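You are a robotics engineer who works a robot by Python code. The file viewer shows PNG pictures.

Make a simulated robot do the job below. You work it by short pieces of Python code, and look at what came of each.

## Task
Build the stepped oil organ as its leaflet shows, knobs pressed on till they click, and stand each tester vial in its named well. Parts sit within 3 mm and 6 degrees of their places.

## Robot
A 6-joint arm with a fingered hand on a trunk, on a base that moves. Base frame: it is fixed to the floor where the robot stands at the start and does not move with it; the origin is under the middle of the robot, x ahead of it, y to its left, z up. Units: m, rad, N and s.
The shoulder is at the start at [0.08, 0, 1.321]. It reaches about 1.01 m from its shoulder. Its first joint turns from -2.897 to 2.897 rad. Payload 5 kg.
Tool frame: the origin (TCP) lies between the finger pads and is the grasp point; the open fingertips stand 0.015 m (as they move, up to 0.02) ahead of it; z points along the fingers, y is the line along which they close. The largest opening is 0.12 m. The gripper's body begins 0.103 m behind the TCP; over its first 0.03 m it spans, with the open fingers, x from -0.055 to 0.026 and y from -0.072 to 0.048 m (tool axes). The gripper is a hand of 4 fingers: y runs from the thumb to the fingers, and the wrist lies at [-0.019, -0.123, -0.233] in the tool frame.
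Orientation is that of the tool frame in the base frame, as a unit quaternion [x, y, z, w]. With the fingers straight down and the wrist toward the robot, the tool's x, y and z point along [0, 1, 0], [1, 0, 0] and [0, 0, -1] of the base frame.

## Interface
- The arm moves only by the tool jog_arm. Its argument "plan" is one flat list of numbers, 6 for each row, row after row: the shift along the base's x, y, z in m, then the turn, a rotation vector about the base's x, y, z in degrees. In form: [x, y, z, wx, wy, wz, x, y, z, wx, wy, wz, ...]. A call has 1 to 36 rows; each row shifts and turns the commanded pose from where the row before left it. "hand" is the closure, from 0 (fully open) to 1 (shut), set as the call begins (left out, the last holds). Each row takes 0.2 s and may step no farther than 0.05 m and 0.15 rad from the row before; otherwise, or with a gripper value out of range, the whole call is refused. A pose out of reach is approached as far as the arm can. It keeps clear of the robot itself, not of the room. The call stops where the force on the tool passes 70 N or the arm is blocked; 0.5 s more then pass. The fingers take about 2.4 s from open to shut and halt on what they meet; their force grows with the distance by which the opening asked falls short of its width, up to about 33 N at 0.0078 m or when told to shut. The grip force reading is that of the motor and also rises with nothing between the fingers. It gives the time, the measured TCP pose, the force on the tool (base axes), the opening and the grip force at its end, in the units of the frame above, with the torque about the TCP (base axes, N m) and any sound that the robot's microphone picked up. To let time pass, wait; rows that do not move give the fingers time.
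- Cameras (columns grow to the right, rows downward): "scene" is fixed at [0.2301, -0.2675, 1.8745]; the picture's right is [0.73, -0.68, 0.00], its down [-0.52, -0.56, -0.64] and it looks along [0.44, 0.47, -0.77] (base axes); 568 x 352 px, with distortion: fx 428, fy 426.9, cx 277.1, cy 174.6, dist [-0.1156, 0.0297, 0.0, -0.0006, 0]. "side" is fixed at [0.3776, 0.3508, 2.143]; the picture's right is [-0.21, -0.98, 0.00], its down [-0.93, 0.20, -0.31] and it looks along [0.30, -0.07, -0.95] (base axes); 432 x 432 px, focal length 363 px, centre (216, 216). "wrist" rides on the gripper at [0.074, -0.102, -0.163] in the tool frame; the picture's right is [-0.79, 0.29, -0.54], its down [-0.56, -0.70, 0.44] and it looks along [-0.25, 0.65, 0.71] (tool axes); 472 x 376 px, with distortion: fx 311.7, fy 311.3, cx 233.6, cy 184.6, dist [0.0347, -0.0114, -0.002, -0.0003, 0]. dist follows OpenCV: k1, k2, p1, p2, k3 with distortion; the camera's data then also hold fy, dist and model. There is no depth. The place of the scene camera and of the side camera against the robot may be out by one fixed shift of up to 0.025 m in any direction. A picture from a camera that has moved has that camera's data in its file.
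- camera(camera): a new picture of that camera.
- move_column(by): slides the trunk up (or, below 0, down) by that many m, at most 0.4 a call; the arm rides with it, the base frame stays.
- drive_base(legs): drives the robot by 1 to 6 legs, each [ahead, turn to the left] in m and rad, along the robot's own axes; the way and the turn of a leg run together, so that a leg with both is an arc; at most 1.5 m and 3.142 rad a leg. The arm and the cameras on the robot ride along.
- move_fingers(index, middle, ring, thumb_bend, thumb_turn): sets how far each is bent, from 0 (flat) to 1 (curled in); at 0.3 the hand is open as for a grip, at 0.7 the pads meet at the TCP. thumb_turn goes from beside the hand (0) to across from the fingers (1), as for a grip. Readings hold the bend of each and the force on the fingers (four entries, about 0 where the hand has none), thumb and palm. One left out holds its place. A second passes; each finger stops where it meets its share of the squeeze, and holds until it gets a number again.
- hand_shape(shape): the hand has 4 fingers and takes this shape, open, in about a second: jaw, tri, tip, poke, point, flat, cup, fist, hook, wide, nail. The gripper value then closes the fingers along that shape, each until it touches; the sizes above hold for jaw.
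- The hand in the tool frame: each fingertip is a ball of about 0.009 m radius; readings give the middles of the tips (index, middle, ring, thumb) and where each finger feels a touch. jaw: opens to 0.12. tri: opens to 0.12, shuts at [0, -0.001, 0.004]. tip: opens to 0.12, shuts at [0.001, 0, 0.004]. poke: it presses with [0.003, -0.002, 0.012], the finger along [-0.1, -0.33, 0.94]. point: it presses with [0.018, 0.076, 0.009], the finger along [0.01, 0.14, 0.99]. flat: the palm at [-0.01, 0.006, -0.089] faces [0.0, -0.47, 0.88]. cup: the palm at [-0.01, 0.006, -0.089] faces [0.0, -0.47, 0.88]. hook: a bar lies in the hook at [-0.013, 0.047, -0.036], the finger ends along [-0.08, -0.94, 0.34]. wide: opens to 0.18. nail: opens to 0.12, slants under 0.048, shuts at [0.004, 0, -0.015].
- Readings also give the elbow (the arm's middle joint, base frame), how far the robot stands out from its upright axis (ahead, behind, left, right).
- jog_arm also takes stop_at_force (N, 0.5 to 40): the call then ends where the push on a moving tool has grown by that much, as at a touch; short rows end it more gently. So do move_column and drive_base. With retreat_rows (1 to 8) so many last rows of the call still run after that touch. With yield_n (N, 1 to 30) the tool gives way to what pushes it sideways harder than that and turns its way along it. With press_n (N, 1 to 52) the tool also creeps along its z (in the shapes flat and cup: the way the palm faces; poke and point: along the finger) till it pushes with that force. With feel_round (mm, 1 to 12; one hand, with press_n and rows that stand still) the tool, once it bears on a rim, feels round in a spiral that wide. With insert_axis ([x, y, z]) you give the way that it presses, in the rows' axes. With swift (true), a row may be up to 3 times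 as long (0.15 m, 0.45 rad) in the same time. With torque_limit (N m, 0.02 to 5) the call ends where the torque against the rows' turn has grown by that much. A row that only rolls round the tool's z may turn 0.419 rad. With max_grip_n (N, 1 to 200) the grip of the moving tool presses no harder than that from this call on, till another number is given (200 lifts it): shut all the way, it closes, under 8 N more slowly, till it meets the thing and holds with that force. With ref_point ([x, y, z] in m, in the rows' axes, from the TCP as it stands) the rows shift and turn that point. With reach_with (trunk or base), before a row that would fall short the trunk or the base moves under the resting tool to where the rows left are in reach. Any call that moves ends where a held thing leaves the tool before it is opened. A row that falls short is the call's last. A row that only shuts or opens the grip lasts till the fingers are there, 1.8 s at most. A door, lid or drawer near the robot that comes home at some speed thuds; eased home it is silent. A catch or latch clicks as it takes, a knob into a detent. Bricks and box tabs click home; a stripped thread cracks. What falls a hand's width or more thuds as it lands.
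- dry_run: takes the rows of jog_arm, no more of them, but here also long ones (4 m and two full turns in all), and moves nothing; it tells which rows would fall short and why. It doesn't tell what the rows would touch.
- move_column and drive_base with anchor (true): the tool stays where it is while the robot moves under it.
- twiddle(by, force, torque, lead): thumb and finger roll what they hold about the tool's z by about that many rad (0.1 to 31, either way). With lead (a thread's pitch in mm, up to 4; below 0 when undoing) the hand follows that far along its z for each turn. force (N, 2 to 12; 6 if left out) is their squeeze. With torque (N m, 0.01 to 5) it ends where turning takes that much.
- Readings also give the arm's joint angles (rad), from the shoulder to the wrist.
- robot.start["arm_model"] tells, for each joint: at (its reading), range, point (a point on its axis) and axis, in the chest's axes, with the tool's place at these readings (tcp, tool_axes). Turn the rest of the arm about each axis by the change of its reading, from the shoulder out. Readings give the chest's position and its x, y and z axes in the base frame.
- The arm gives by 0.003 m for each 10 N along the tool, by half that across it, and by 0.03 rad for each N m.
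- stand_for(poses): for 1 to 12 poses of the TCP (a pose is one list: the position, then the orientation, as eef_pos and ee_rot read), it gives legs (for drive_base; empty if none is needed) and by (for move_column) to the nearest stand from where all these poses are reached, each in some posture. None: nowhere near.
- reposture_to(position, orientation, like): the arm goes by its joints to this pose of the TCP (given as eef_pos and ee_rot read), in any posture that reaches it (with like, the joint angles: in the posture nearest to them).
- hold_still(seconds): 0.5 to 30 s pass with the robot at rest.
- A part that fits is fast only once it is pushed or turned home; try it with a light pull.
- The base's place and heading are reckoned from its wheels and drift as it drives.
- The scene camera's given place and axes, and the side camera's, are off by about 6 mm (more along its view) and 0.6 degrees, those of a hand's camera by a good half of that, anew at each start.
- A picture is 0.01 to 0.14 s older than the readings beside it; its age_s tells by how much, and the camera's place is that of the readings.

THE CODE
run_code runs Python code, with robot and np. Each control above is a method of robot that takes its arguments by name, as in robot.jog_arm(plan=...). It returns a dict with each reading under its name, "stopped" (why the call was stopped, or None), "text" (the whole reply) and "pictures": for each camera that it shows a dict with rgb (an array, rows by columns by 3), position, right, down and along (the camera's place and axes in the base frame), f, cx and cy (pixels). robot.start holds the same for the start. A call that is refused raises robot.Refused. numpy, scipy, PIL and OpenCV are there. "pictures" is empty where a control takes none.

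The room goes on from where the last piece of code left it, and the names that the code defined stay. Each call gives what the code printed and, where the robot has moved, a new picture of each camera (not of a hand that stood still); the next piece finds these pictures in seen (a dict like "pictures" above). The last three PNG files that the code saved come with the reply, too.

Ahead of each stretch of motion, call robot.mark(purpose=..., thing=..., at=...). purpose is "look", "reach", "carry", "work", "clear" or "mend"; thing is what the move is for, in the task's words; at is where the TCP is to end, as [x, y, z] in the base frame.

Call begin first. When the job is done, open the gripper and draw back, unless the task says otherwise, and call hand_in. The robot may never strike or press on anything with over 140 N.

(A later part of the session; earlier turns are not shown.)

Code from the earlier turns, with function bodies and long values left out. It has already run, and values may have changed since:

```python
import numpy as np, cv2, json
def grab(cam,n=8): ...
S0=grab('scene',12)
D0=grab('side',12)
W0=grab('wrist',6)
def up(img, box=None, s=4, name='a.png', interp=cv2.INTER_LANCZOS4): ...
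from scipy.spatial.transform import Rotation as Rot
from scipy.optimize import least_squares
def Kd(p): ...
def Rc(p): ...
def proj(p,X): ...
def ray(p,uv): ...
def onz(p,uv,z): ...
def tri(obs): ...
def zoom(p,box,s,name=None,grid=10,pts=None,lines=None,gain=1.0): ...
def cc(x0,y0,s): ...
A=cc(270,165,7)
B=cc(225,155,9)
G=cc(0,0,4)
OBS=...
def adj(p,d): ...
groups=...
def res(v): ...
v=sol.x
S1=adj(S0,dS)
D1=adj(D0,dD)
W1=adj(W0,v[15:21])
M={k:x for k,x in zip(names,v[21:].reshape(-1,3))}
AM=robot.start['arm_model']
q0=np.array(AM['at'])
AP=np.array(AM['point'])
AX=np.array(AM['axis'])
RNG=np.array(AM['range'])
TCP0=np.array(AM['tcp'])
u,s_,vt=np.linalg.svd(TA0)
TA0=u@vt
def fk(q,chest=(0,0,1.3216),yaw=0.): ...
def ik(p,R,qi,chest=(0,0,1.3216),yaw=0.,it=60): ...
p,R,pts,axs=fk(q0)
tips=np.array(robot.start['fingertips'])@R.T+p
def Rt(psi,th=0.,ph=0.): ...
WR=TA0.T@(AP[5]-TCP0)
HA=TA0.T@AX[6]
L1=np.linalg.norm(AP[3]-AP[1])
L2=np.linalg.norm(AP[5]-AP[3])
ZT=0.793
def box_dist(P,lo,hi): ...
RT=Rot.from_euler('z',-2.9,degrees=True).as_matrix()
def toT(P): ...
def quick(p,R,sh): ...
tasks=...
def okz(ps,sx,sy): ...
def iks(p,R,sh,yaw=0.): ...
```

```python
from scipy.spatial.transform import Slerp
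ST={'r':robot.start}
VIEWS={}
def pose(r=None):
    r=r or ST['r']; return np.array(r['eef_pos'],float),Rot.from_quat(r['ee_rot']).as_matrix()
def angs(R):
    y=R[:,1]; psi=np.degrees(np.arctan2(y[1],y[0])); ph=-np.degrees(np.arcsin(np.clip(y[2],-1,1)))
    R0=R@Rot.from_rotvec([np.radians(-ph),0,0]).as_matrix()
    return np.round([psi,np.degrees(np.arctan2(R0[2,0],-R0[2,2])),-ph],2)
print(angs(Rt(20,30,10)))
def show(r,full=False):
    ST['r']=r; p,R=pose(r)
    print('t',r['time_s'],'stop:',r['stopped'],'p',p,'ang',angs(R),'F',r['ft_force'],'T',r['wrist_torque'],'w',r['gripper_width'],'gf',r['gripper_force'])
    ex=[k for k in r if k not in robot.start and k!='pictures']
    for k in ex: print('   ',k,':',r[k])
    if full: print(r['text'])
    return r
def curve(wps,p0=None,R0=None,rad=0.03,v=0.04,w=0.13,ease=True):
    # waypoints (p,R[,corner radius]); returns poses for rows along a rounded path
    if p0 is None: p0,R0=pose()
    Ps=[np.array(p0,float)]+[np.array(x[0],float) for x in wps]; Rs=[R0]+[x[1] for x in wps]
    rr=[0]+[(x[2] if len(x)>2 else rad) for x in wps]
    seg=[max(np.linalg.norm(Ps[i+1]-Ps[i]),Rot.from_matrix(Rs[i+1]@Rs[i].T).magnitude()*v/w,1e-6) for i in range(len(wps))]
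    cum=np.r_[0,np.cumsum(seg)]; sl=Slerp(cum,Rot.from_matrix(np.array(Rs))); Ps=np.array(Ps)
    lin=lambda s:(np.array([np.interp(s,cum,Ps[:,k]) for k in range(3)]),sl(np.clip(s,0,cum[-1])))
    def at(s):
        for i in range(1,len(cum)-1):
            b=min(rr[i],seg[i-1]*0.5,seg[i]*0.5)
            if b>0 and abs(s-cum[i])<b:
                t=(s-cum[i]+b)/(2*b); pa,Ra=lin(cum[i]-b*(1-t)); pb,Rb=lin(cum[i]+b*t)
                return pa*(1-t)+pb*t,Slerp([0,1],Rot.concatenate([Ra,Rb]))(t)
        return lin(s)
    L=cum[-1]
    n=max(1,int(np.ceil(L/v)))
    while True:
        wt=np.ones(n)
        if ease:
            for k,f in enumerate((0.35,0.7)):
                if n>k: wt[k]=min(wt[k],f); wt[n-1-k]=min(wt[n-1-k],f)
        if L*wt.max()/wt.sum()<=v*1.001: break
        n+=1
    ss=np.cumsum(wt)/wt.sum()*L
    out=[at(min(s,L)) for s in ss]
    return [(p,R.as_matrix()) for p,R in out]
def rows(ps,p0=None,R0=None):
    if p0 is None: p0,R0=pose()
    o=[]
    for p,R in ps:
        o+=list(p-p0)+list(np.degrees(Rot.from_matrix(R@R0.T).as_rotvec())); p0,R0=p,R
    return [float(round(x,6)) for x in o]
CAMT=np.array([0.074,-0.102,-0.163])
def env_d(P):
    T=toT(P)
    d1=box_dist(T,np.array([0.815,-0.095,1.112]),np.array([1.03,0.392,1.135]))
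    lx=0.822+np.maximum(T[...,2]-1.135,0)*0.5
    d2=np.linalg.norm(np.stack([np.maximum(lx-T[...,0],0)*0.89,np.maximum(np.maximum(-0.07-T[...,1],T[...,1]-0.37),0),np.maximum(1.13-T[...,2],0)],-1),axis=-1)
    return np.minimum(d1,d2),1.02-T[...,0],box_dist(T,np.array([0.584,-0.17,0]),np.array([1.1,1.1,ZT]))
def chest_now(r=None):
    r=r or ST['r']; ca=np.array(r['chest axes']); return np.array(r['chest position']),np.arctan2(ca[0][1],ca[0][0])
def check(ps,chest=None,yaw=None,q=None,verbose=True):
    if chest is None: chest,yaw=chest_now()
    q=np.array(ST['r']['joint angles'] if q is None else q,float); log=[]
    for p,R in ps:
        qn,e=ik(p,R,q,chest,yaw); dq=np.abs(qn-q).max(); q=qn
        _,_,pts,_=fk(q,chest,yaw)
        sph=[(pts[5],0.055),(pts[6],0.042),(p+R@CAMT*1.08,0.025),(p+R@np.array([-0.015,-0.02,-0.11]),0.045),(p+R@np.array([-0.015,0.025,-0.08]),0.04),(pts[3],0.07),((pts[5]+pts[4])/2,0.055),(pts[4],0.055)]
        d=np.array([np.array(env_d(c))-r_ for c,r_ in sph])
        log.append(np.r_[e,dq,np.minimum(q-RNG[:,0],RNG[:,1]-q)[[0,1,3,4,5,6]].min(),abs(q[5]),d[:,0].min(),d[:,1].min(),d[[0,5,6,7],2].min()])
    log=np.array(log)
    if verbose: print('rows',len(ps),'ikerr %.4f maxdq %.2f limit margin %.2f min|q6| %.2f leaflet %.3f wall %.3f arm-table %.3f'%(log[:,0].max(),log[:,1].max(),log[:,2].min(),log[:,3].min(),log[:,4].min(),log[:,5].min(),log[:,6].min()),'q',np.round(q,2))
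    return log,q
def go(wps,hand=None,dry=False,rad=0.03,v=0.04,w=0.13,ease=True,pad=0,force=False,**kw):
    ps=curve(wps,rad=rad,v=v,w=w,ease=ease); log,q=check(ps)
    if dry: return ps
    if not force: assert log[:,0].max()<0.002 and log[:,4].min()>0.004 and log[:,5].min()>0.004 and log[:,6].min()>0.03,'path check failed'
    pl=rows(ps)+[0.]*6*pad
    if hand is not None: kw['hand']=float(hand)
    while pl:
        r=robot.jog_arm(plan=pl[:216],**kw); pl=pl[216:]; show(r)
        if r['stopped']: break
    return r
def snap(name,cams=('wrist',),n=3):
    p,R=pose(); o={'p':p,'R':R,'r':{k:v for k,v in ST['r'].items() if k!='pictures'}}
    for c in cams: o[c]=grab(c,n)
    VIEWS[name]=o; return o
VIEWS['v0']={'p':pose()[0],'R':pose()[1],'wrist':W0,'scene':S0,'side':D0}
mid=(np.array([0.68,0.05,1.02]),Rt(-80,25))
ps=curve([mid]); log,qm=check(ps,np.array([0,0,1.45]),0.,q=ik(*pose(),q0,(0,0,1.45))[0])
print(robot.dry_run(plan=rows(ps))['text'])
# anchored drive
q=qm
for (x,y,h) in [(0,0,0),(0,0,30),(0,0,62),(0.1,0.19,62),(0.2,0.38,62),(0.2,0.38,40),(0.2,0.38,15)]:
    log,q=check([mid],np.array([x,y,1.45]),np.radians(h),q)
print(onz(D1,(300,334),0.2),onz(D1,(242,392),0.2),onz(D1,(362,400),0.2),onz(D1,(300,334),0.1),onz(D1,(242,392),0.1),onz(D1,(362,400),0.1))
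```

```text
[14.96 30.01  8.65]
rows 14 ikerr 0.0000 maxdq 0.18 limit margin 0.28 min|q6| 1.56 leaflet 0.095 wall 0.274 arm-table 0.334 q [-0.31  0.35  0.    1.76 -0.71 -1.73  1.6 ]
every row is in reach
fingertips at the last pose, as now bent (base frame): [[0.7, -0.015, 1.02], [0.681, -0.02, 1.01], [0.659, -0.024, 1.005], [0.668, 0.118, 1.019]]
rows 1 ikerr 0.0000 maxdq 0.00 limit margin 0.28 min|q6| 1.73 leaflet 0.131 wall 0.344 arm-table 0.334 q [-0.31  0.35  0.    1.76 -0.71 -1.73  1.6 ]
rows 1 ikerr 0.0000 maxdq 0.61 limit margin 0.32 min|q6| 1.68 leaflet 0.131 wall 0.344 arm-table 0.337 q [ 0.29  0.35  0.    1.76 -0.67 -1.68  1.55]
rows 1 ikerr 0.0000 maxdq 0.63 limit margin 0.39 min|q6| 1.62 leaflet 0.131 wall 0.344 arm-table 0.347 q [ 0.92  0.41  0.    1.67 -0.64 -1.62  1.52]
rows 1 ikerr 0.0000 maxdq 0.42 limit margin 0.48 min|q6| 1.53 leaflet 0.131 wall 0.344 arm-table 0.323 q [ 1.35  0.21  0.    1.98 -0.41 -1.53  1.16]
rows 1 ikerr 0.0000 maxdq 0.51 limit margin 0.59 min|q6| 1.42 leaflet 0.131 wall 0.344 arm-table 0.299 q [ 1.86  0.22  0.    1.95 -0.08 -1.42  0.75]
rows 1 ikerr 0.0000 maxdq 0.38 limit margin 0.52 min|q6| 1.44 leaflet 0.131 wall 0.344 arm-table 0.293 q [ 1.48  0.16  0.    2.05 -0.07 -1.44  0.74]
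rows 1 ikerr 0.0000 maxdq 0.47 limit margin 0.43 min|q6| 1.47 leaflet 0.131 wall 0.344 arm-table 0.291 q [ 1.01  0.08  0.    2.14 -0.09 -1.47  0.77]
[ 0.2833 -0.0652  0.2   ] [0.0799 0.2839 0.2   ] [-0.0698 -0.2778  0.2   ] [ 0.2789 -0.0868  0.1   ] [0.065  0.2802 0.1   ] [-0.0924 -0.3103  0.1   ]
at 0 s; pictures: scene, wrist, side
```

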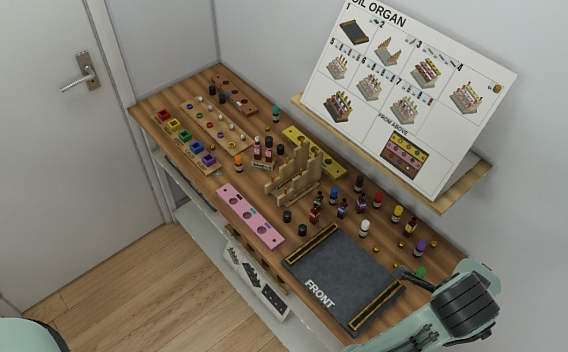

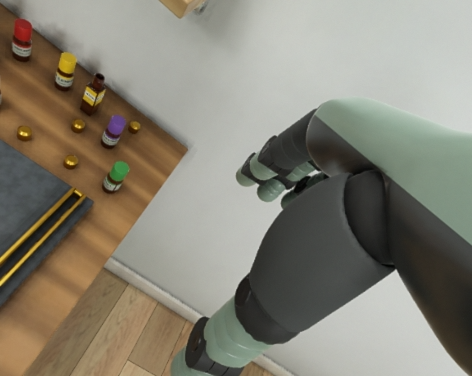

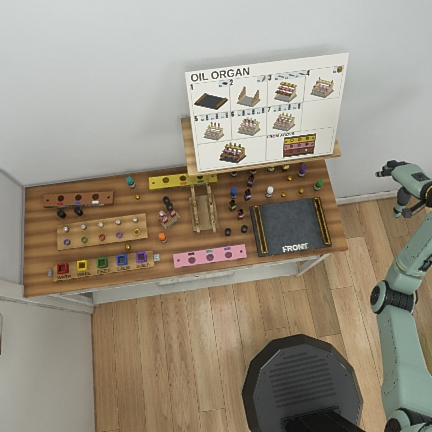

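```python
def angs(R):
    th=np.degrees(np.arcsin(np.clip(R[2,0],-1,1))); psi=(np.degrees(np.arctan2(R[1,0],R[0,0]))-90+180)%360-180
    ph=-np.degrees(Rot.from_matrix(Rt(psi,th).T@R).as_rotvec()[0]); return np.round([psi,th,ph],2)
robot.mark(purpose='reach',thing='first stepped side',at=[0.86,0.28,0.90])
r=show(robot.move_column(by=0.13,anchor=True),True)
r=show(robot.hand_shape(shape='tri')); print(r['fingertips'],r['bend'])
r=go([mid],hand=0.7); print(r['text'])
o=snap('v1',('wrist','scene','side'))
```

```text
t 2.5 stop: None p [ 0.6705 -0.2506  1.0995] ang [ 0.  0. -0.] F [-0.1, 0.3, -0.3] T [0.0, 0.04, 0.01] w 0.1196 gf 0.0
time_s: 2.5
eef_pos: [0.6705, -0.2506, 1.0995]
ee_rot: [0.707, 0.707, 0.0, 0.0]
ft_force: [-0.1, 0.3, -0.3]
wrist_torque: [0.0, 0.04, 0.01]
gripper_width: 0.1196
gripper_force: 0.0
shape: jaw
bend: [0.3, 0.3, 0.3, 0.3, 0.97]
finger forces: [0.1, 0.1, 0.1, 0.1, 0.0, 0.0]
fingertips: [[0.0089, 0.0681, 0.0041], [-0.0137, 0.0688, 0.0054], [-0.0357, 0.0682, 0.0], [0.0001, -0.0697, 0.0015]]
joint angles: [0.524, 0.597, 0.0, 1.707, 0.309, -1.717, -0.386]
elbow: [0.3071, -0.1301, 1.1342]
trunk travel left (down, up): [-0.73, 0.11]
robot x, y, heading: [-0.0014, -0.0028, -0.005]
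stands out: [0.762, 0.296, 0.338, 0.338]
chest position: [-0.0003, -0.0002, 1.4493]
chest axes: [[1.0, 0.0, 0.0], [0.0, 1.0, 0.0001], [0.0, -0.0001, 1.0]]
t 3.4 stop: None p [ 0.6705 -0.2506  1.1002] ang [ 0.  0. -0.] F [-0.1, 0.0, 0.1] T [0.01, -0.01, -0.03] w 0.1182 gf 0.0
[[0.0104, 0.0678, 0.0034], [-0.0112, 0.0694, 0.0052], [-0.0333, -0.0083, -0.0623], [-0.0004, -0.0701, 0.0026]] [0.31, 0.3, 0.94, 0.3, 0.97]
rows 14 ikerr 0.0000 maxdq 0.18 limit margin 0.28 min|q6| 1.56 leaflet 0.095 wall 0.273 arm-table 0.334 q [-0.31  0.35  0.    1.76 -0.71 -1.73  1.6 ]
t 6.6 stop: None p [0.678  0.0513 1.0211] ang [-80.48  25.14   0.01] F [0.8, 1.2, 0.6] T [0.0, 0.01, 0.0] w 0.0346 gf 0.1
    joints allow a turn about the tool's z of : [0.524, -3.491]
time_s: 6.6
eef_pos: [0.678, 0.0513, 1.0211]
ee_rot: [0.973, 0.081, 0.217, -0.018]
ft_force: [0.8, 1.2, 0.6]
wrist_torque: [0.0, 0.01, 0.0]
gripper_width: 0.0346
gripper_force: 0.1
shape: tri
bend: [0.58, 0.58, 0.95, 0.59, 1.0]
finger forces: [0.1, 0.1, 0.0, 0.0, 0.0, 0.0]
fingertips: [[0.0102, 0.0265, 0.0051], [-0.0105, 0.0275, 0.0046], [-0.0332, -0.0074, -0.0662], [0.0004, -0.0278, 0.0037]]
joint angles: [-0.319, 0.353, 0.0, 1.763, -0.714, -1.737, 1.607]
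elbow: [0.2477, 0.0563, 1.0781]
joints allow a turn about the tool's z of: [0.524, -3.491]
trunk travel left (down, up): [-0.73, 0.11]
robot x, y, heading: [-0.0014, -0.0028, -0.005]
stands out: [0.708, 0.296, 0.338, 0.338]
chest position: [-0.0002, 0.0001, 1.4493]
chest axes: [[1.0, 0.0, -0.0001], [0.0, 1.0, -0.0001], [0.0001, 0.0001, 1.0]]
at 7 s; pictures: scene, wrist, side
```

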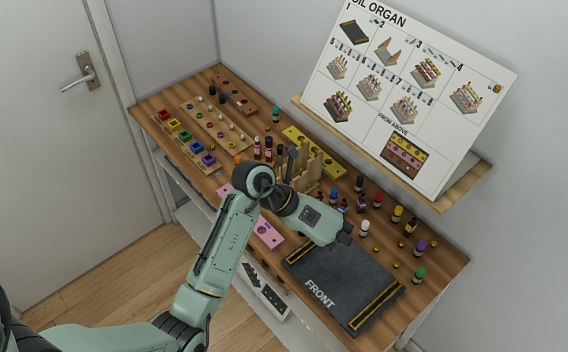

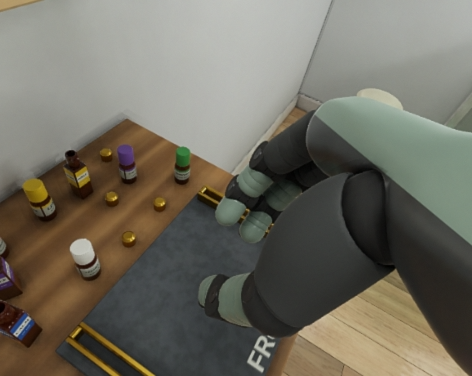

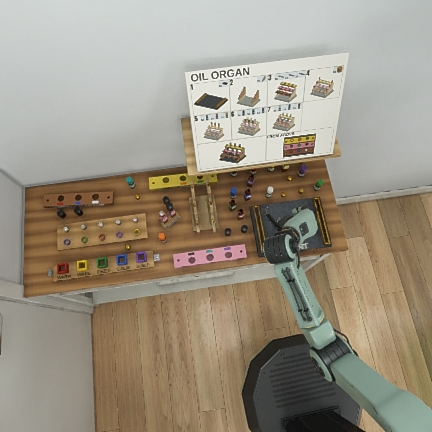

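```python
print({k:v for k,v in VIEWS['v1']['wrist'].items() if k!='rgb'})
zoom(VIEWS['v1']['wrist'],(0,100,300,376),4,'a.png',grid=20,gain=1.2)
robot.mark(purpose='reach',thing='first stepped side (stand in reach of all parts)',at=[0.678,0.051,1.021])
a=np.arctan2(0.373,0.225)
r=robot.drive_base(legs=[[0,float(a)],[float(np.hypot(0.225,0.373)),0],[0,float(np.radians(20)-a)]],anchor=True); show(r,True)
o=snap('v2',('wrist','scene','side'))
print({k:v for k,v in o['wrist'].items() if k!='rgb'})
zoom(VIEWS['v2']['wrist'],(0,100,300,376),4,'b.png',grid=20,gain=1.2)
```

```text
{'position': array([0.6594, 0.1507, 1.1986]), 'right': array([-0.8837, -0.441 ,  0.1571]), 'down': array([-0.4315,  0.6373, -0.6385]), 'along': array([ 0.1815, -0.632 , -0.7534]), 'f': 311.7, 'cx': 233.6, 'cy': 184.6, 'fy': 311.3, 'dist': array([ 0.0347, -0.0114, -0.002 , -0.0003,  0.    ]), 'model': 'radial', 'age_s': 0.03, 'std': np.float32(1.5809691)}
t 29.8 stop: None p [0.6819 0.0586 1.0199] ang [-79.55  24.95  -0.04] F [-0.4, 0.1, 0.4] T [-0.03, 0.02, 0.02] w 0.0346 gf 0.0
time_s: 29.8
eef_pos: [0.6819, 0.0586, 1.0199]
ee_rot: [0.972, 0.089, 0.215, -0.02]
ft_force: [-0.4, 0.1, 0.4]
wrist_torque: [-0.03, 0.02, 0.02]
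gripper_width: 0.0346
gripper_force: 0.0
shape: tri
bend: [0.58, 0.58, 0.95, 0.59, 1.0]
finger forces: [0.0, 0.0, 0.1, 0.0, 0.1, 0.0]
fingertips: [[0.0102, 0.0265, 0.0051], [-0.0105, 0.0275, 0.0046], [-0.0332, -0.0074, -0.0662], [0.0004, -0.0278, 0.0037]]
joint angles: [1.108, 0.016, 0.0, 2.225, -0.07, -1.482, 0.737]
elbow: [0.3379, 0.361, 1.0441]
trunk travel left (down, up): [-0.729, 0.111]
robot x, y, heading: [0.2326, 0.3711, 0.329]
stands out: [0.352, 0.296, 0.338, 0.508]
chest position: [0.2318, 0.3689, 1.4506]
chest axes: [[0.9461, 0.3238, 0.0001], [-0.3238, 0.9461, 0.0], [0.0, 0.0, 1.0]]
{'position': array([0.6615, 0.1582, 1.1995]), 'right': array([-0.8767, -0.4539,  0.1591]), 'down': array([-0.4422,  0.6304, -0.6381]), 'along': array([ 0.1892, -0.6298, -0.7534]), 'f': 311.7, 'cx': 233.6, 'cy': 184.6, 'fy': 311.3, 'dist': array([ 0.0347, -0.0114, -0.002 , -0.0003,  0.    ]), 'model': 'radial', 'age_s': 0.017, 'std': np.float32(2.8154738)}
at 30 s; pictures: scene, wrist, side, a.png, b.png
```

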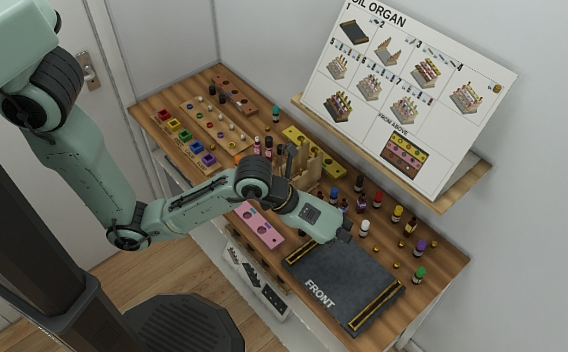

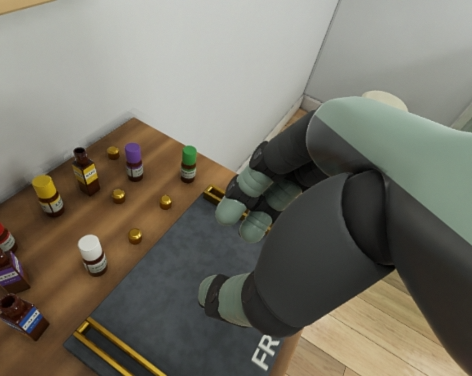

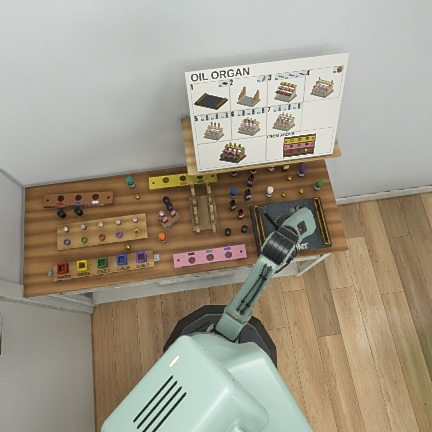

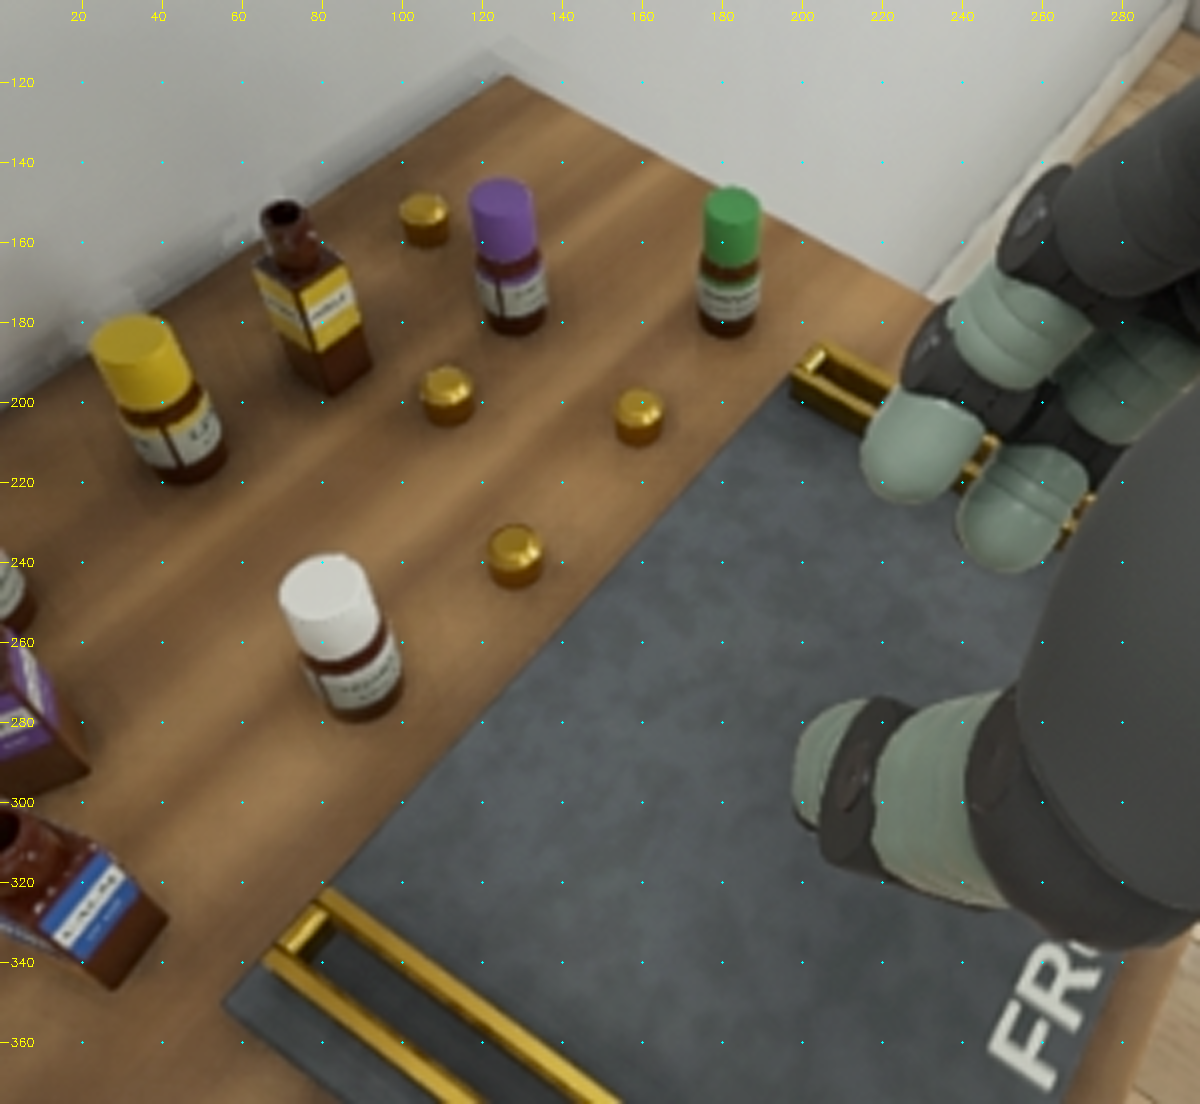

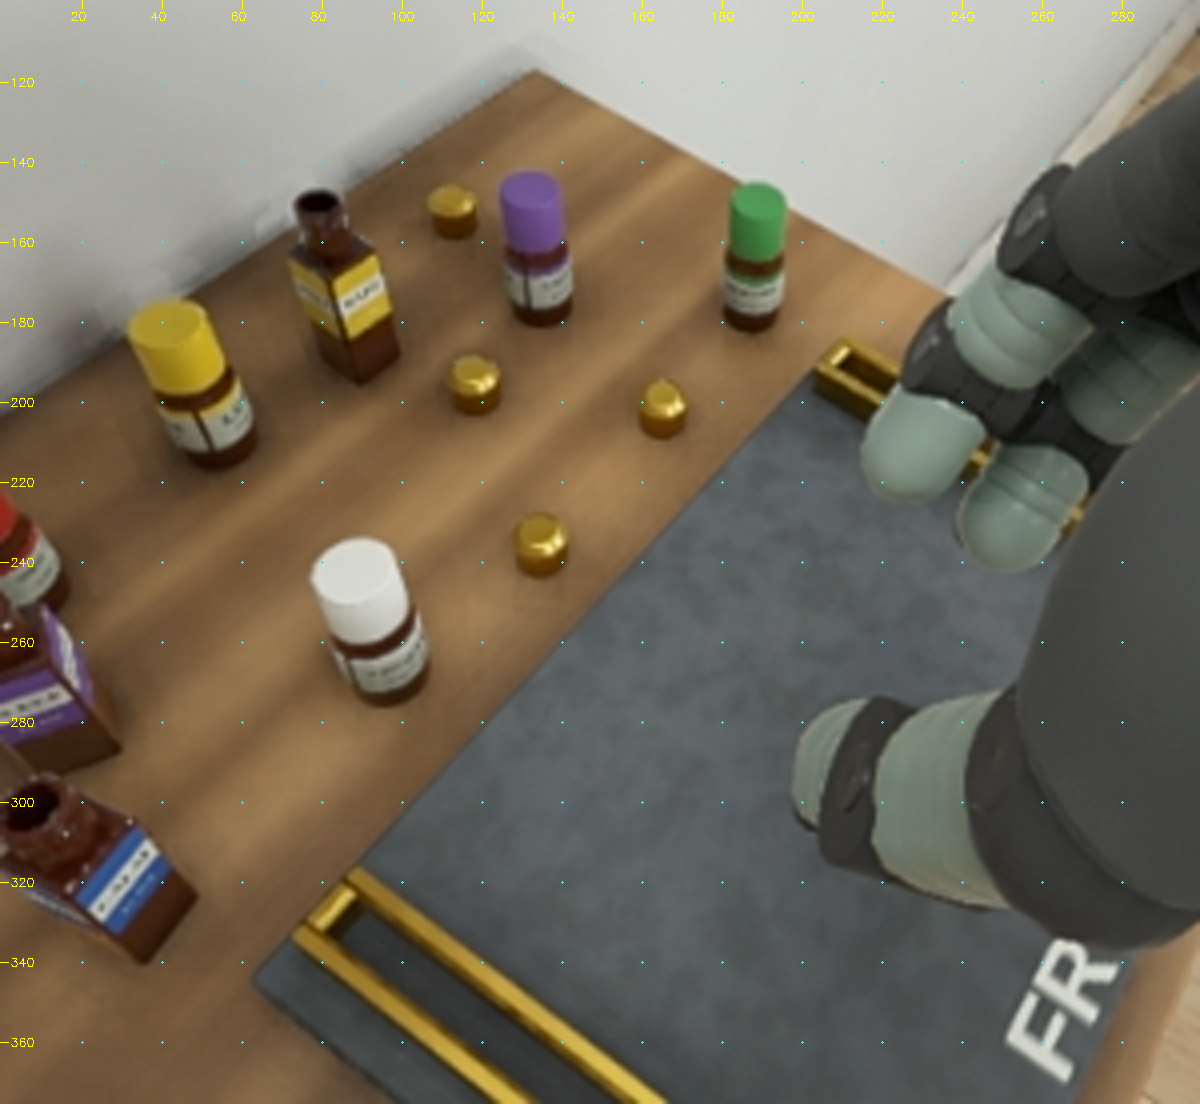

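```python
w=grab('wrist',4); print({k:v for k,v in w.items() if k!='rgb'})
print(np.abs(w['rgb'].astype(int)-VIEWS['v2']['wrist']['rgb']).mean())
VIEWS['v2']['wrist']=w
zoom(w,(0,100,300,376),4,'a.png',grid=20,gain=1.2)
zoom(VIEWS['v2']['scene'],(330,200,480,352),7,'b.png',gain=1.3)
```

```text
{'position': array([0.6615, 0.1582, 1.1995]), 'right': array([-0.8767, -0.4539,  0.1591]), 'down': array([-0.4422,  0.6304, -0.6381]), 'along': array([ 0.1892, -0.6298, -0.7534]), 'f': 311.7, 'cx': 233.6, 'cy': 184.6, 'fy': 311.3, 'dist': array([ 0.0347, -0.0114, -0.002 , -0.0003,  0.    ]), 'model': 'radial', 'age_s': 0.017, 'std': np.float32(1.5378779)}
1.1355537774972952
at 30 s; pictures: a.png, b.png
```

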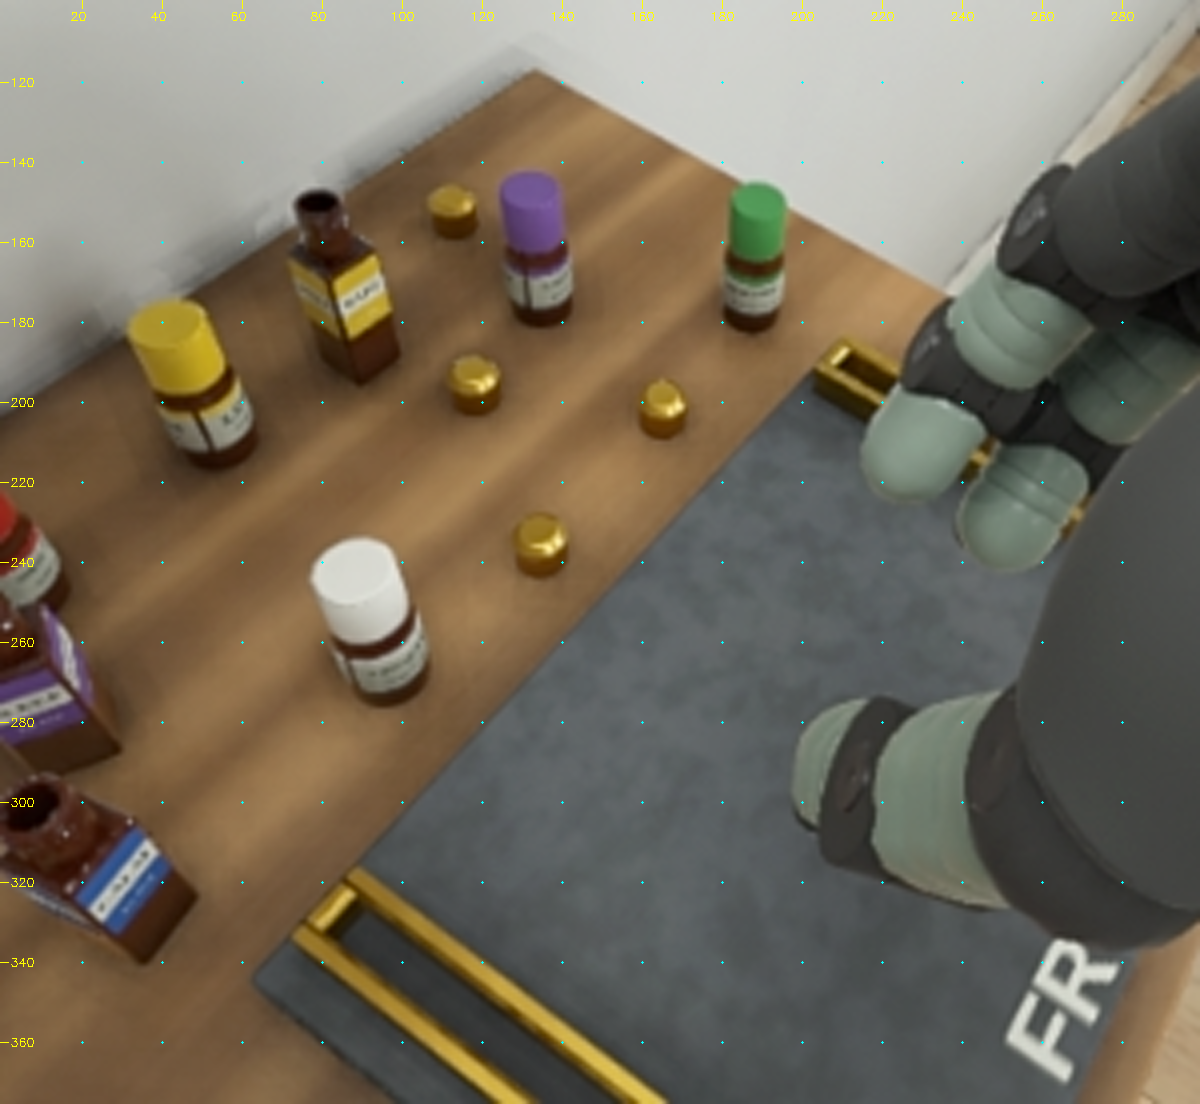

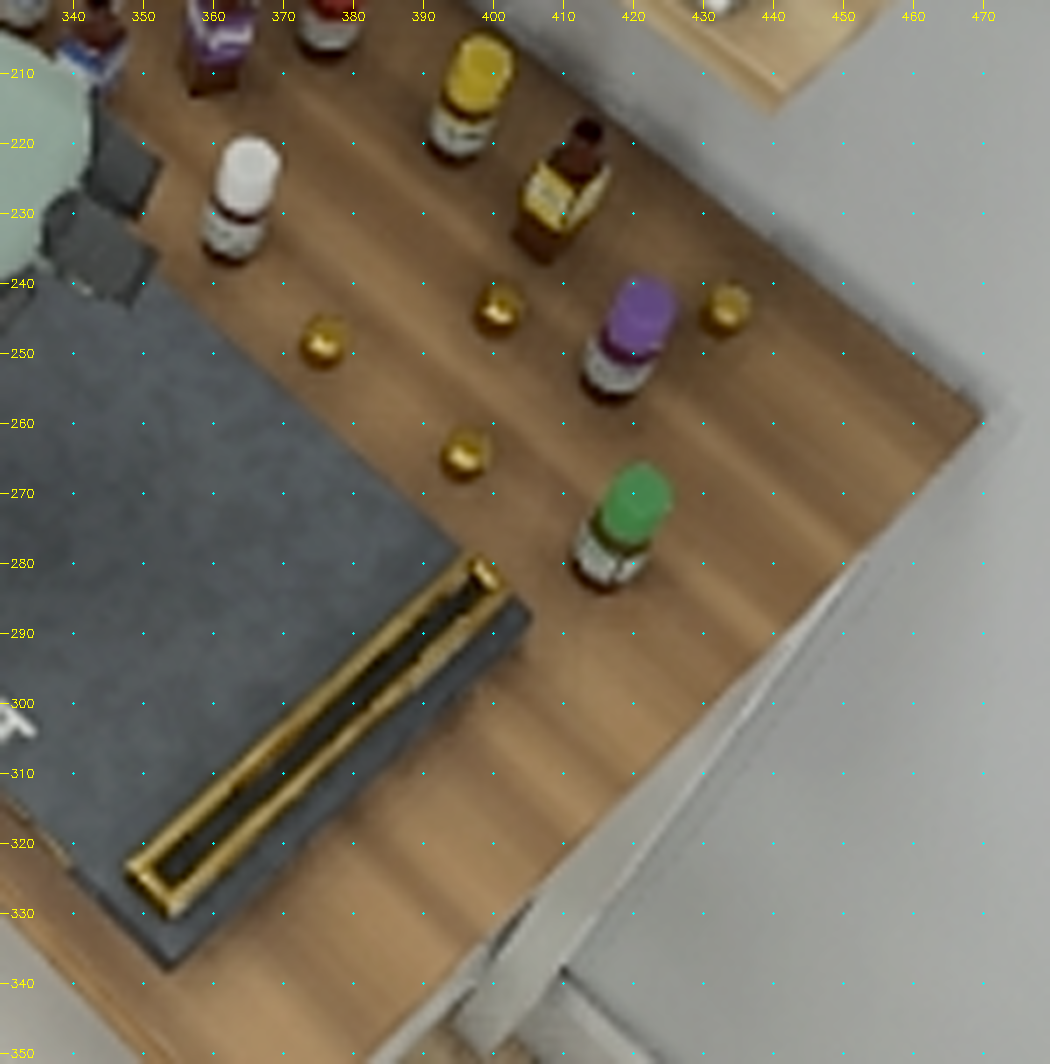

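```python
robot.mark(purpose='reach',thing='first stepped side',at=[0.855,0.282,0.895])
r=go([((0.785,0.286,0.985),Rt(-92.8,35))],pad=1)
o=snap('v3',('wrist','scene','side'))
zoom(o['wrist'],(0,60,320,376),4,'a.png',grid=20,gain=1.2)
zoom(o['scene'],(220,100,370,240),7,'b.png',gain=1.3)
```

```text
rows 9 ikerr 0.0000 maxdq 0.15 limit margin 0.31 min|q6| 1.43 leaflet 0.075 wall 0.261 arm-table 0.259 q [ 0.27 -0.06  0.    2.11 -0.71 -1.53  1.73]
t 31.9 stop: None p [0.7833 0.2872 0.985 ] ang [-92.69  34.92   0.24] F [-0.6, 0.1, -0.5] T [-0.03, -0.01, -0.01] w 0.0346 gf 0.0
    joints allow a turn about the tool's z of : [0.698, -0.873]
at 32 s; pictures: scene, wrist, side, a.png, b.png
```

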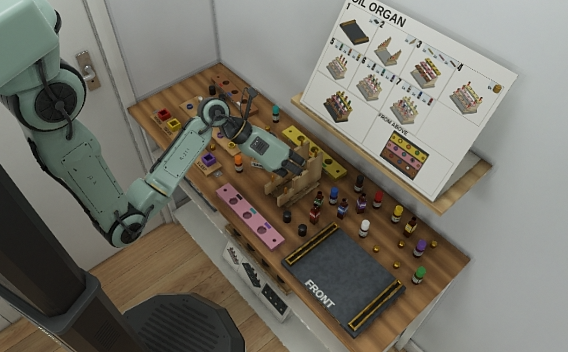

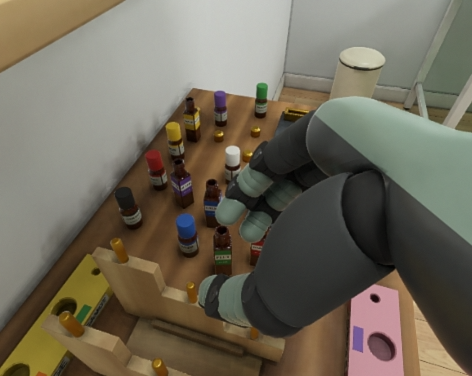

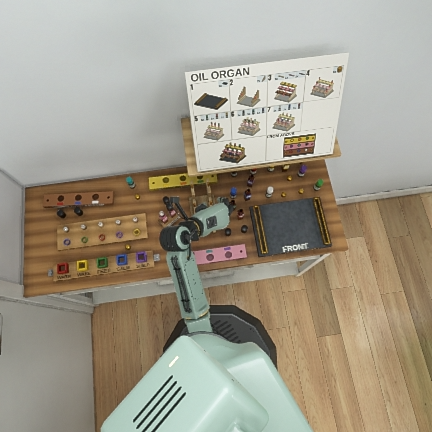

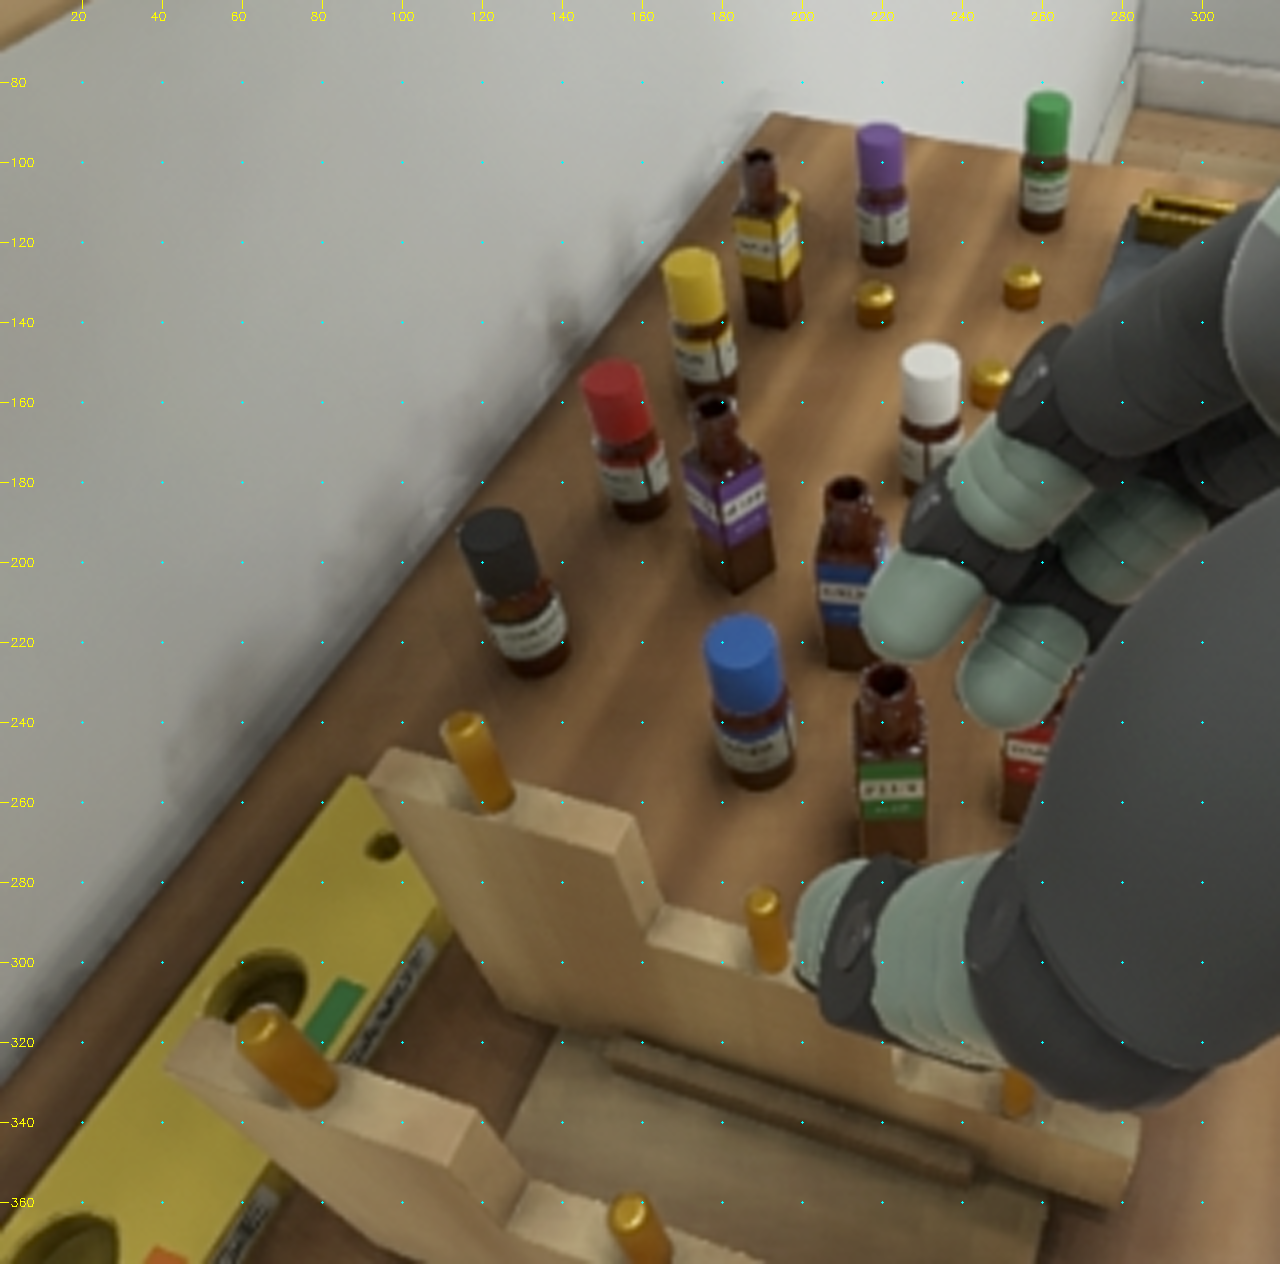

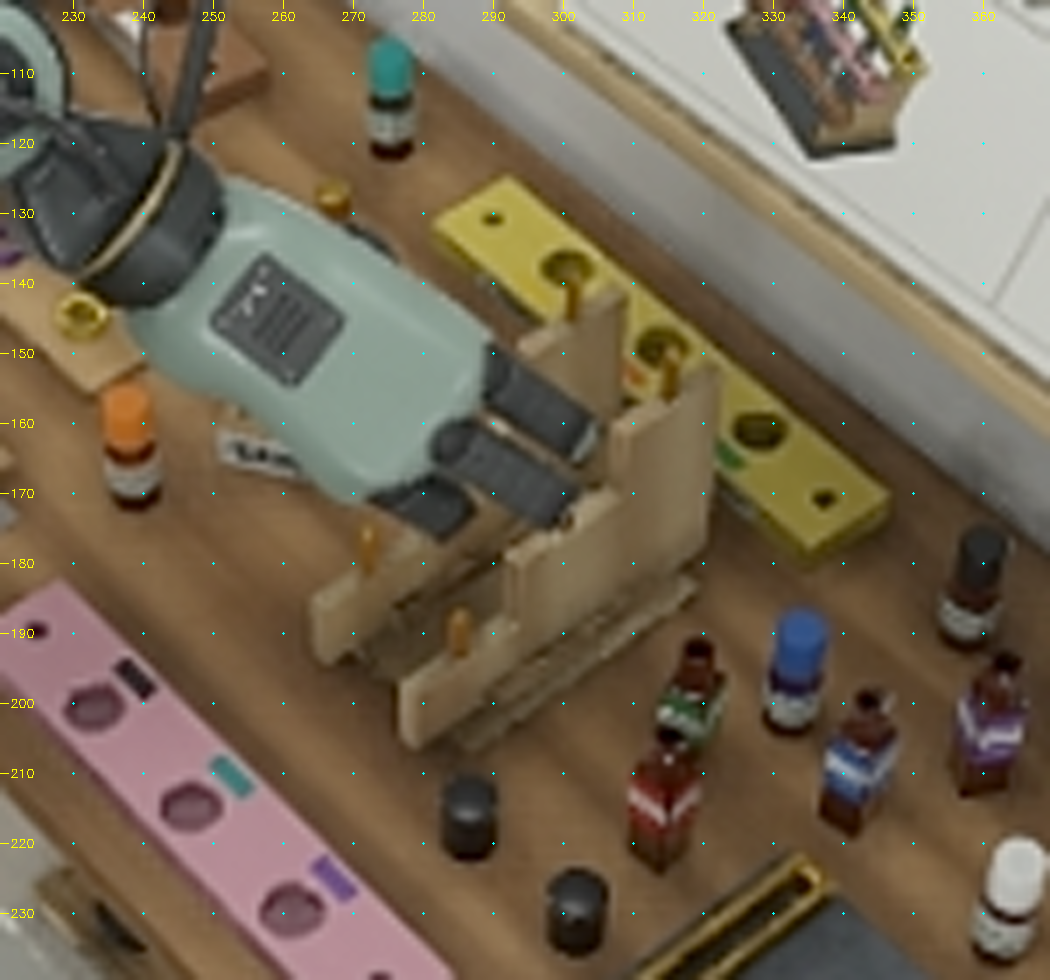

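```python
for k in OBS:
    if 'W' in OBS[k]: OBS[k]['v0']=OBS[k].pop('W')
def add(view,conv,**kw):
    for k,xy in kw.items(): OBS.setdefault(k,{})[view]=conv(*xy)
c1=cc(0,100,4); c3=cc(0,60,4); cs=cc(330,200,7)
add('v0',G,tBR=(752,598))
add('S',cs,tBR=(986,413),k3=(465,453)); add('S',A,black=(634,88))
add('v1',c1,tBR=(509,74),k4=(425,220),k2=(447,395),k3=(639,417),k1=(515,555),green=(732,203),purple=(501,198),yellow=(134,341),white=(322,586),sqY=(284,212),bBL=(222,1000))
add('v2',c1,tBR=(536,69),k4=(453,212),k2=(474,384),k3=(662,409),k1=(541,544),green=(758,199),purple=(530,190),yellow=(171,323),white=(354,571),sqY=(319,202),bBL=(251,979),sqB=(33,803))
add('D',B,bBL=(219,466))
add('v3',c3,tBR=(772,112),k2=(875,305),k3=(1022,287),k1=(990,384),green=(1049,101),purple=(880,134),yellow=(691,263),white=(930,359),red=(612,379),black=(494,530),blue=(741,640),sqY=(759,157),sqP=(713,406),sqB=(848,489),sqG=(887,680),yelR=(384,847),pR3=(462,727),pR2=(763,901),pL3=(261,1024),pL2=(631,1211))
groups[2]+=['tBR']; groups[3]+=['black']; groups[4]+=['bBL']
EPOCH={'v0':1,'v1':1}
def wadj(p,d,off=None):
    R=Rc(p); pos=p['position']+R.T@d[:3]; R=Rot.from_rotvec(d[3:6]).as_matrix()@R
    if off is not None:
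        Rz=Rot.from_rotvec([0,0,off[2]]).as_matrix(); c=np.array([0.7,0,0]); pos=Rz@(pos-c)+c+np.r_[off[:2],0]; R=R@Rz.T
    q=dict(p); q['position']=pos; q['right'],q['down'],q['along']=R; return q
CAL={'v':np.zeros(24)}
CAL['v'][:15]=v[:15]
SIGP={}
def BA(verbose=True,drift=0.01):
    global S1,D1
    names=[k for k in OBS if len(OBS[k])>=2 or any(k in g for g in groups)]
    for k in names:
        if k not in M:
            cm={'S':S1,'D':D1}; M[k]=tri([(cm[c] if c in cm else wc(c),uv) for c,uv in OBS[k].items()])[0]
    views=sorted({c for k in names for c in OBS[k]})
    idx={c:[i for i,k in enumerate(names) if c in OBS[k]] for c in views}
    uv={c:np.array([OBS[names[i]][c] for i in idx[c]]) for c in views}
    sg={c:np.array([SIGP.get(names[i],1.)*(0.35 if c in 'SD' else 0.4) for i in idx[c]])[:,None] for c in views}
    gi=[[names.index(k) for k in g if k in names] for g in groups]
    def cams_(v):
        dS=v[3:9].copy(); dD=v[9:15].copy(); dS[:3]+=v[:3]; dD[:3]+=v[:3]
        return {c:(adj(S0,dS) if c=='S' else adj(D0,dD) if c=='D' else wadj(VIEWS[c]['wrist'],v[15:21],v[21:24] if EPOCH.get(c) else None)) for c in views}
    def res(v):
        X=v[24:].reshape(-1,3); cm=cams_(v)
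        r=[v[:3]/0.013,v[3:6]/0.005,v[6:9]/0.008,v[9:12]/0.005,v[12:15]/0.008,v[15:18]/0.003,v[18:21]/0.005,v[21:24]/drift]
        for c in views: r.append(((proj(cm[c],X[idx[c]])-uv[c])/sg[c]).ravel())
        for g in gi: z=X[g,2]; r.append((z-z.mean())/0.0004)
        return np.concatenate(r)
    sol=least_squares(res,np.r_[CAL['v'],np.array([M[k] for k in names]).ravel()],loss='soft_l1',x_scale=0.01)
    CAL['v']=sol.x[:24]; cm=cams_(sol.x); S1,D1=cm['S'],cm['D']
    cov=np.linalg.inv(sol.jac.T@sol.jac); sd=np.sqrt(np.diag(cov))
    for k,x in zip(names,sol.x[24:].reshape(-1,3)): M[k]=x
    print('cost',round(sol.cost,1),'hand-eye',sol.x[15:21],'sd',sd[15:21],'drift',sol.x[21:24])
    for c in views:
        e=proj(cm[c],np.array([M[names[i]] for i in idx[c]]))-uv[c]
        print(c,len(e),'rms %.2f'%np.sqrt((e**2).mean()),'mean',np.round(e.mean(0),2),[(names[i],np.round(x,1).tolist()) for i,x in zip(idx[c],e) if np.abs(x).max()>0.9])
    if verbose:
        for i,k in enumerate(names): print(k,M[k],np.round(sd[24+3*i:27+3*i]*1000,1),end=' | ' if i%2==0 else '\n')
def wc(v):
    p=VIEWS[v]['wrist'] if isinstance(v,str) else v
    return wadj(p,CAL['v'][15:21],CAL['v'][21:24] if isinstance(v,str) and EPOCH.get(v) else None)
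for k in ['pL1','pL2','pL3','pR1','pR2','pR3','sLB','sLF','sRB','sRF']: SIGP[k]=2.
BA()
zoom(VIEWS['v3']['wrist'],(330,270,420,376),8,'a.png',gain=1.1)
```

```text
cost 33.4 hand-eye [-0.0002  0.0035 -0.0035 -0.0047 -0.0021 -0.002 ] sd [0.0019 0.0018 0.0032 0.0024 0.0023 0.0025] drift [-0.0001  0.0018 -0.0016]
D 51 rms 0.25 mean [ 0.   -0.04] [('pR3', [0.0, -0.9])]
S 57 rms 0.15 mean [-0.01  0.01] []
v0 12 rms 0.17 mean [-0.    0.01] []
v1 11 rms 0.25 mean [-0.01 -0.02] []
v2 12 rms 0.17 mean [-0.05 -0.01] []
v3 20 rms 0.14 mean [0.04 0.01] []
pinkL [0.6543 0.4501 0.8116] [2.7 1.8 3.5] | pinkR [0.6397 0.2119 0.8116] [2.2 1.3 3.5]
pinkw1 [0.645  0.4001 0.8116] [2.6 1.6 3.5] | pinkw2 [0.6413 0.3314 0.8116] [2.4 1.5 3.5]
pinkw3 [0.6369 0.2624 0.8116] [2.3 1.4 3.5] | pinkBR [0.6644 0.1921 0.8116] [2.1 1.3 3.5]
pinkFR [0.614  0.1958 0.8116] [2.2 1.3 3.5] | pinkBL [0.6816 0.4664 0.8116] [2.8 1.8 3.5]
pinkFL [0.6302 0.4684 0.8116] [2.9 1.8 3.5] | yelL [0.9855 0.4932 0.8116] [2.9 2.2 3.5]
yelR [0.9661 0.2554 0.8116] [2.  1.3 3.5] | yelw1 [0.9872 0.4428 0.8116] [2.7 2.1 3.5]
brL [0.997  0.9143 0.8116] [4.1 3.6 3.5] | brR [0.9602 0.6783 0.8116] [3.4 2.6 3.5]
brw1 [0.9958 0.8633 0.8116] [3.9 3.4 3.5] | brw2 [0.9848 0.7954 0.8116] [3.7 3.1 3.5]
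brw3 [0.9742 0.728  0.8116] [3.5 2.8 3.5] | k5 [0.9435 0.5664 0.8018] [3.  2.3 3.4]
k6 [0.7473 0.6313 0.8018] [3.2 2.3 3.4] | k1 [ 0.8332 -0.0079  0.8019] [1.3 0.8 3.4]
k2 [ 0.8974 -0.05    0.8019] [1.2 0.9 3.4] | k3 [ 0.8332 -0.0801  0.8017] [1.2 0.8 3.4]
k4 [ 0.965  -0.117   0.8018] [1.2 1.  3.5] | tBL [1.08   1.0087 0.7921] [4.6 4.2 3.7]
tFL [0.6419 1.034  0.7921] [4.4 3.8 3.7] | white [0.845  0.0515 0.8612] [1.4 0.9 3.3]
green [ 0.8354 -0.1465  0.8611] [1.  0.9 3.4] | purple [ 0.9057 -0.1002  0.8609] [1.1 0.9 3.4]
blue [0.8693 0.1905 0.8613] [1.7 1.2 3.3] | orange [0.7469 0.4909 0.8611] [2.7 1.9 3.3]
teal [0.9978 0.5789 0.8611] [3.  2.4 3.3] | red [0.9557 0.0882 0.8611] [1.5 1.1 3.3]
yellow [0.9532 0.0145 0.8611] [1.3 1.  3.3] | bBR [ 0.7932 -0.1421  0.8076] [1.8 0.9 4.2]
bFR [ 0.5909 -0.1308  0.8076] [1.7 1.2 4.2] | bFL [0.6086 0.1506 0.8076] [2.2 1.4 4.2]
sLB [0.7973 0.1198 0.8294] [3.2 2.6 4.9] | sLF [0.6125 0.1285 0.8293] [2.7 2.1 4.9]
sRB [ 0.7838 -0.121   0.8293] [2.3 1.1 4.9] | sRF [ 0.5986 -0.1109  0.8293] [2.4 1.9 4.9]
pL1 [0.7673 0.3531 0.8711] [3.5 2.5 5.4] | pL2 [0.8256 0.3495 0.9116] [2.1 1.3 3.8]
pL3 [0.8842 0.3456 0.9521] [2.3 1.4 3.7] | pR1 [0.7631 0.2929 0.8711] [3.4 2.4 5.4]
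pR2 [0.822  0.2891 0.9117] [2.  1.5 3.8] | pR3 [0.8807 0.286  0.9521] [2.2 1.6 3.6]
lsFL [0.8386 0.3516 1.1327] [2.7 1.8 3.8] | lsFR [ 0.8114 -0.1295  1.1327] [2.1 1.4 3.8]
lfBL [0.8417 0.323  1.1411] [2.8 1.9 4.1] | lfBR [ 0.8165 -0.1016  1.1398] [2.3 1.4 4. ]
sqY [ 0.9421 -0.0406  0.8791] [1.2 1.  3.3] | sqB [0.85   0.1389 0.8791] [1.5 1.  3.3]
sqG [0.8188 0.2062 0.879 ] [1.7 1.2 3.3] | sqP [0.905  0.1118 0.879 ] [1.5 1.2 3.3]
sqR [0.777  0.1838 0.879 ] [2.  1.3 3.3] | tBR [ 1.0071 -0.2224  0.7921] [1.2 1.2 3.7]
black [0.9621 0.1665 0.8611] [1.7 1.3 3.3] | bBL [0.809  0.1386 0.8076] [1.9 1.  4.2]
at 32 s; pictures: a.png
```

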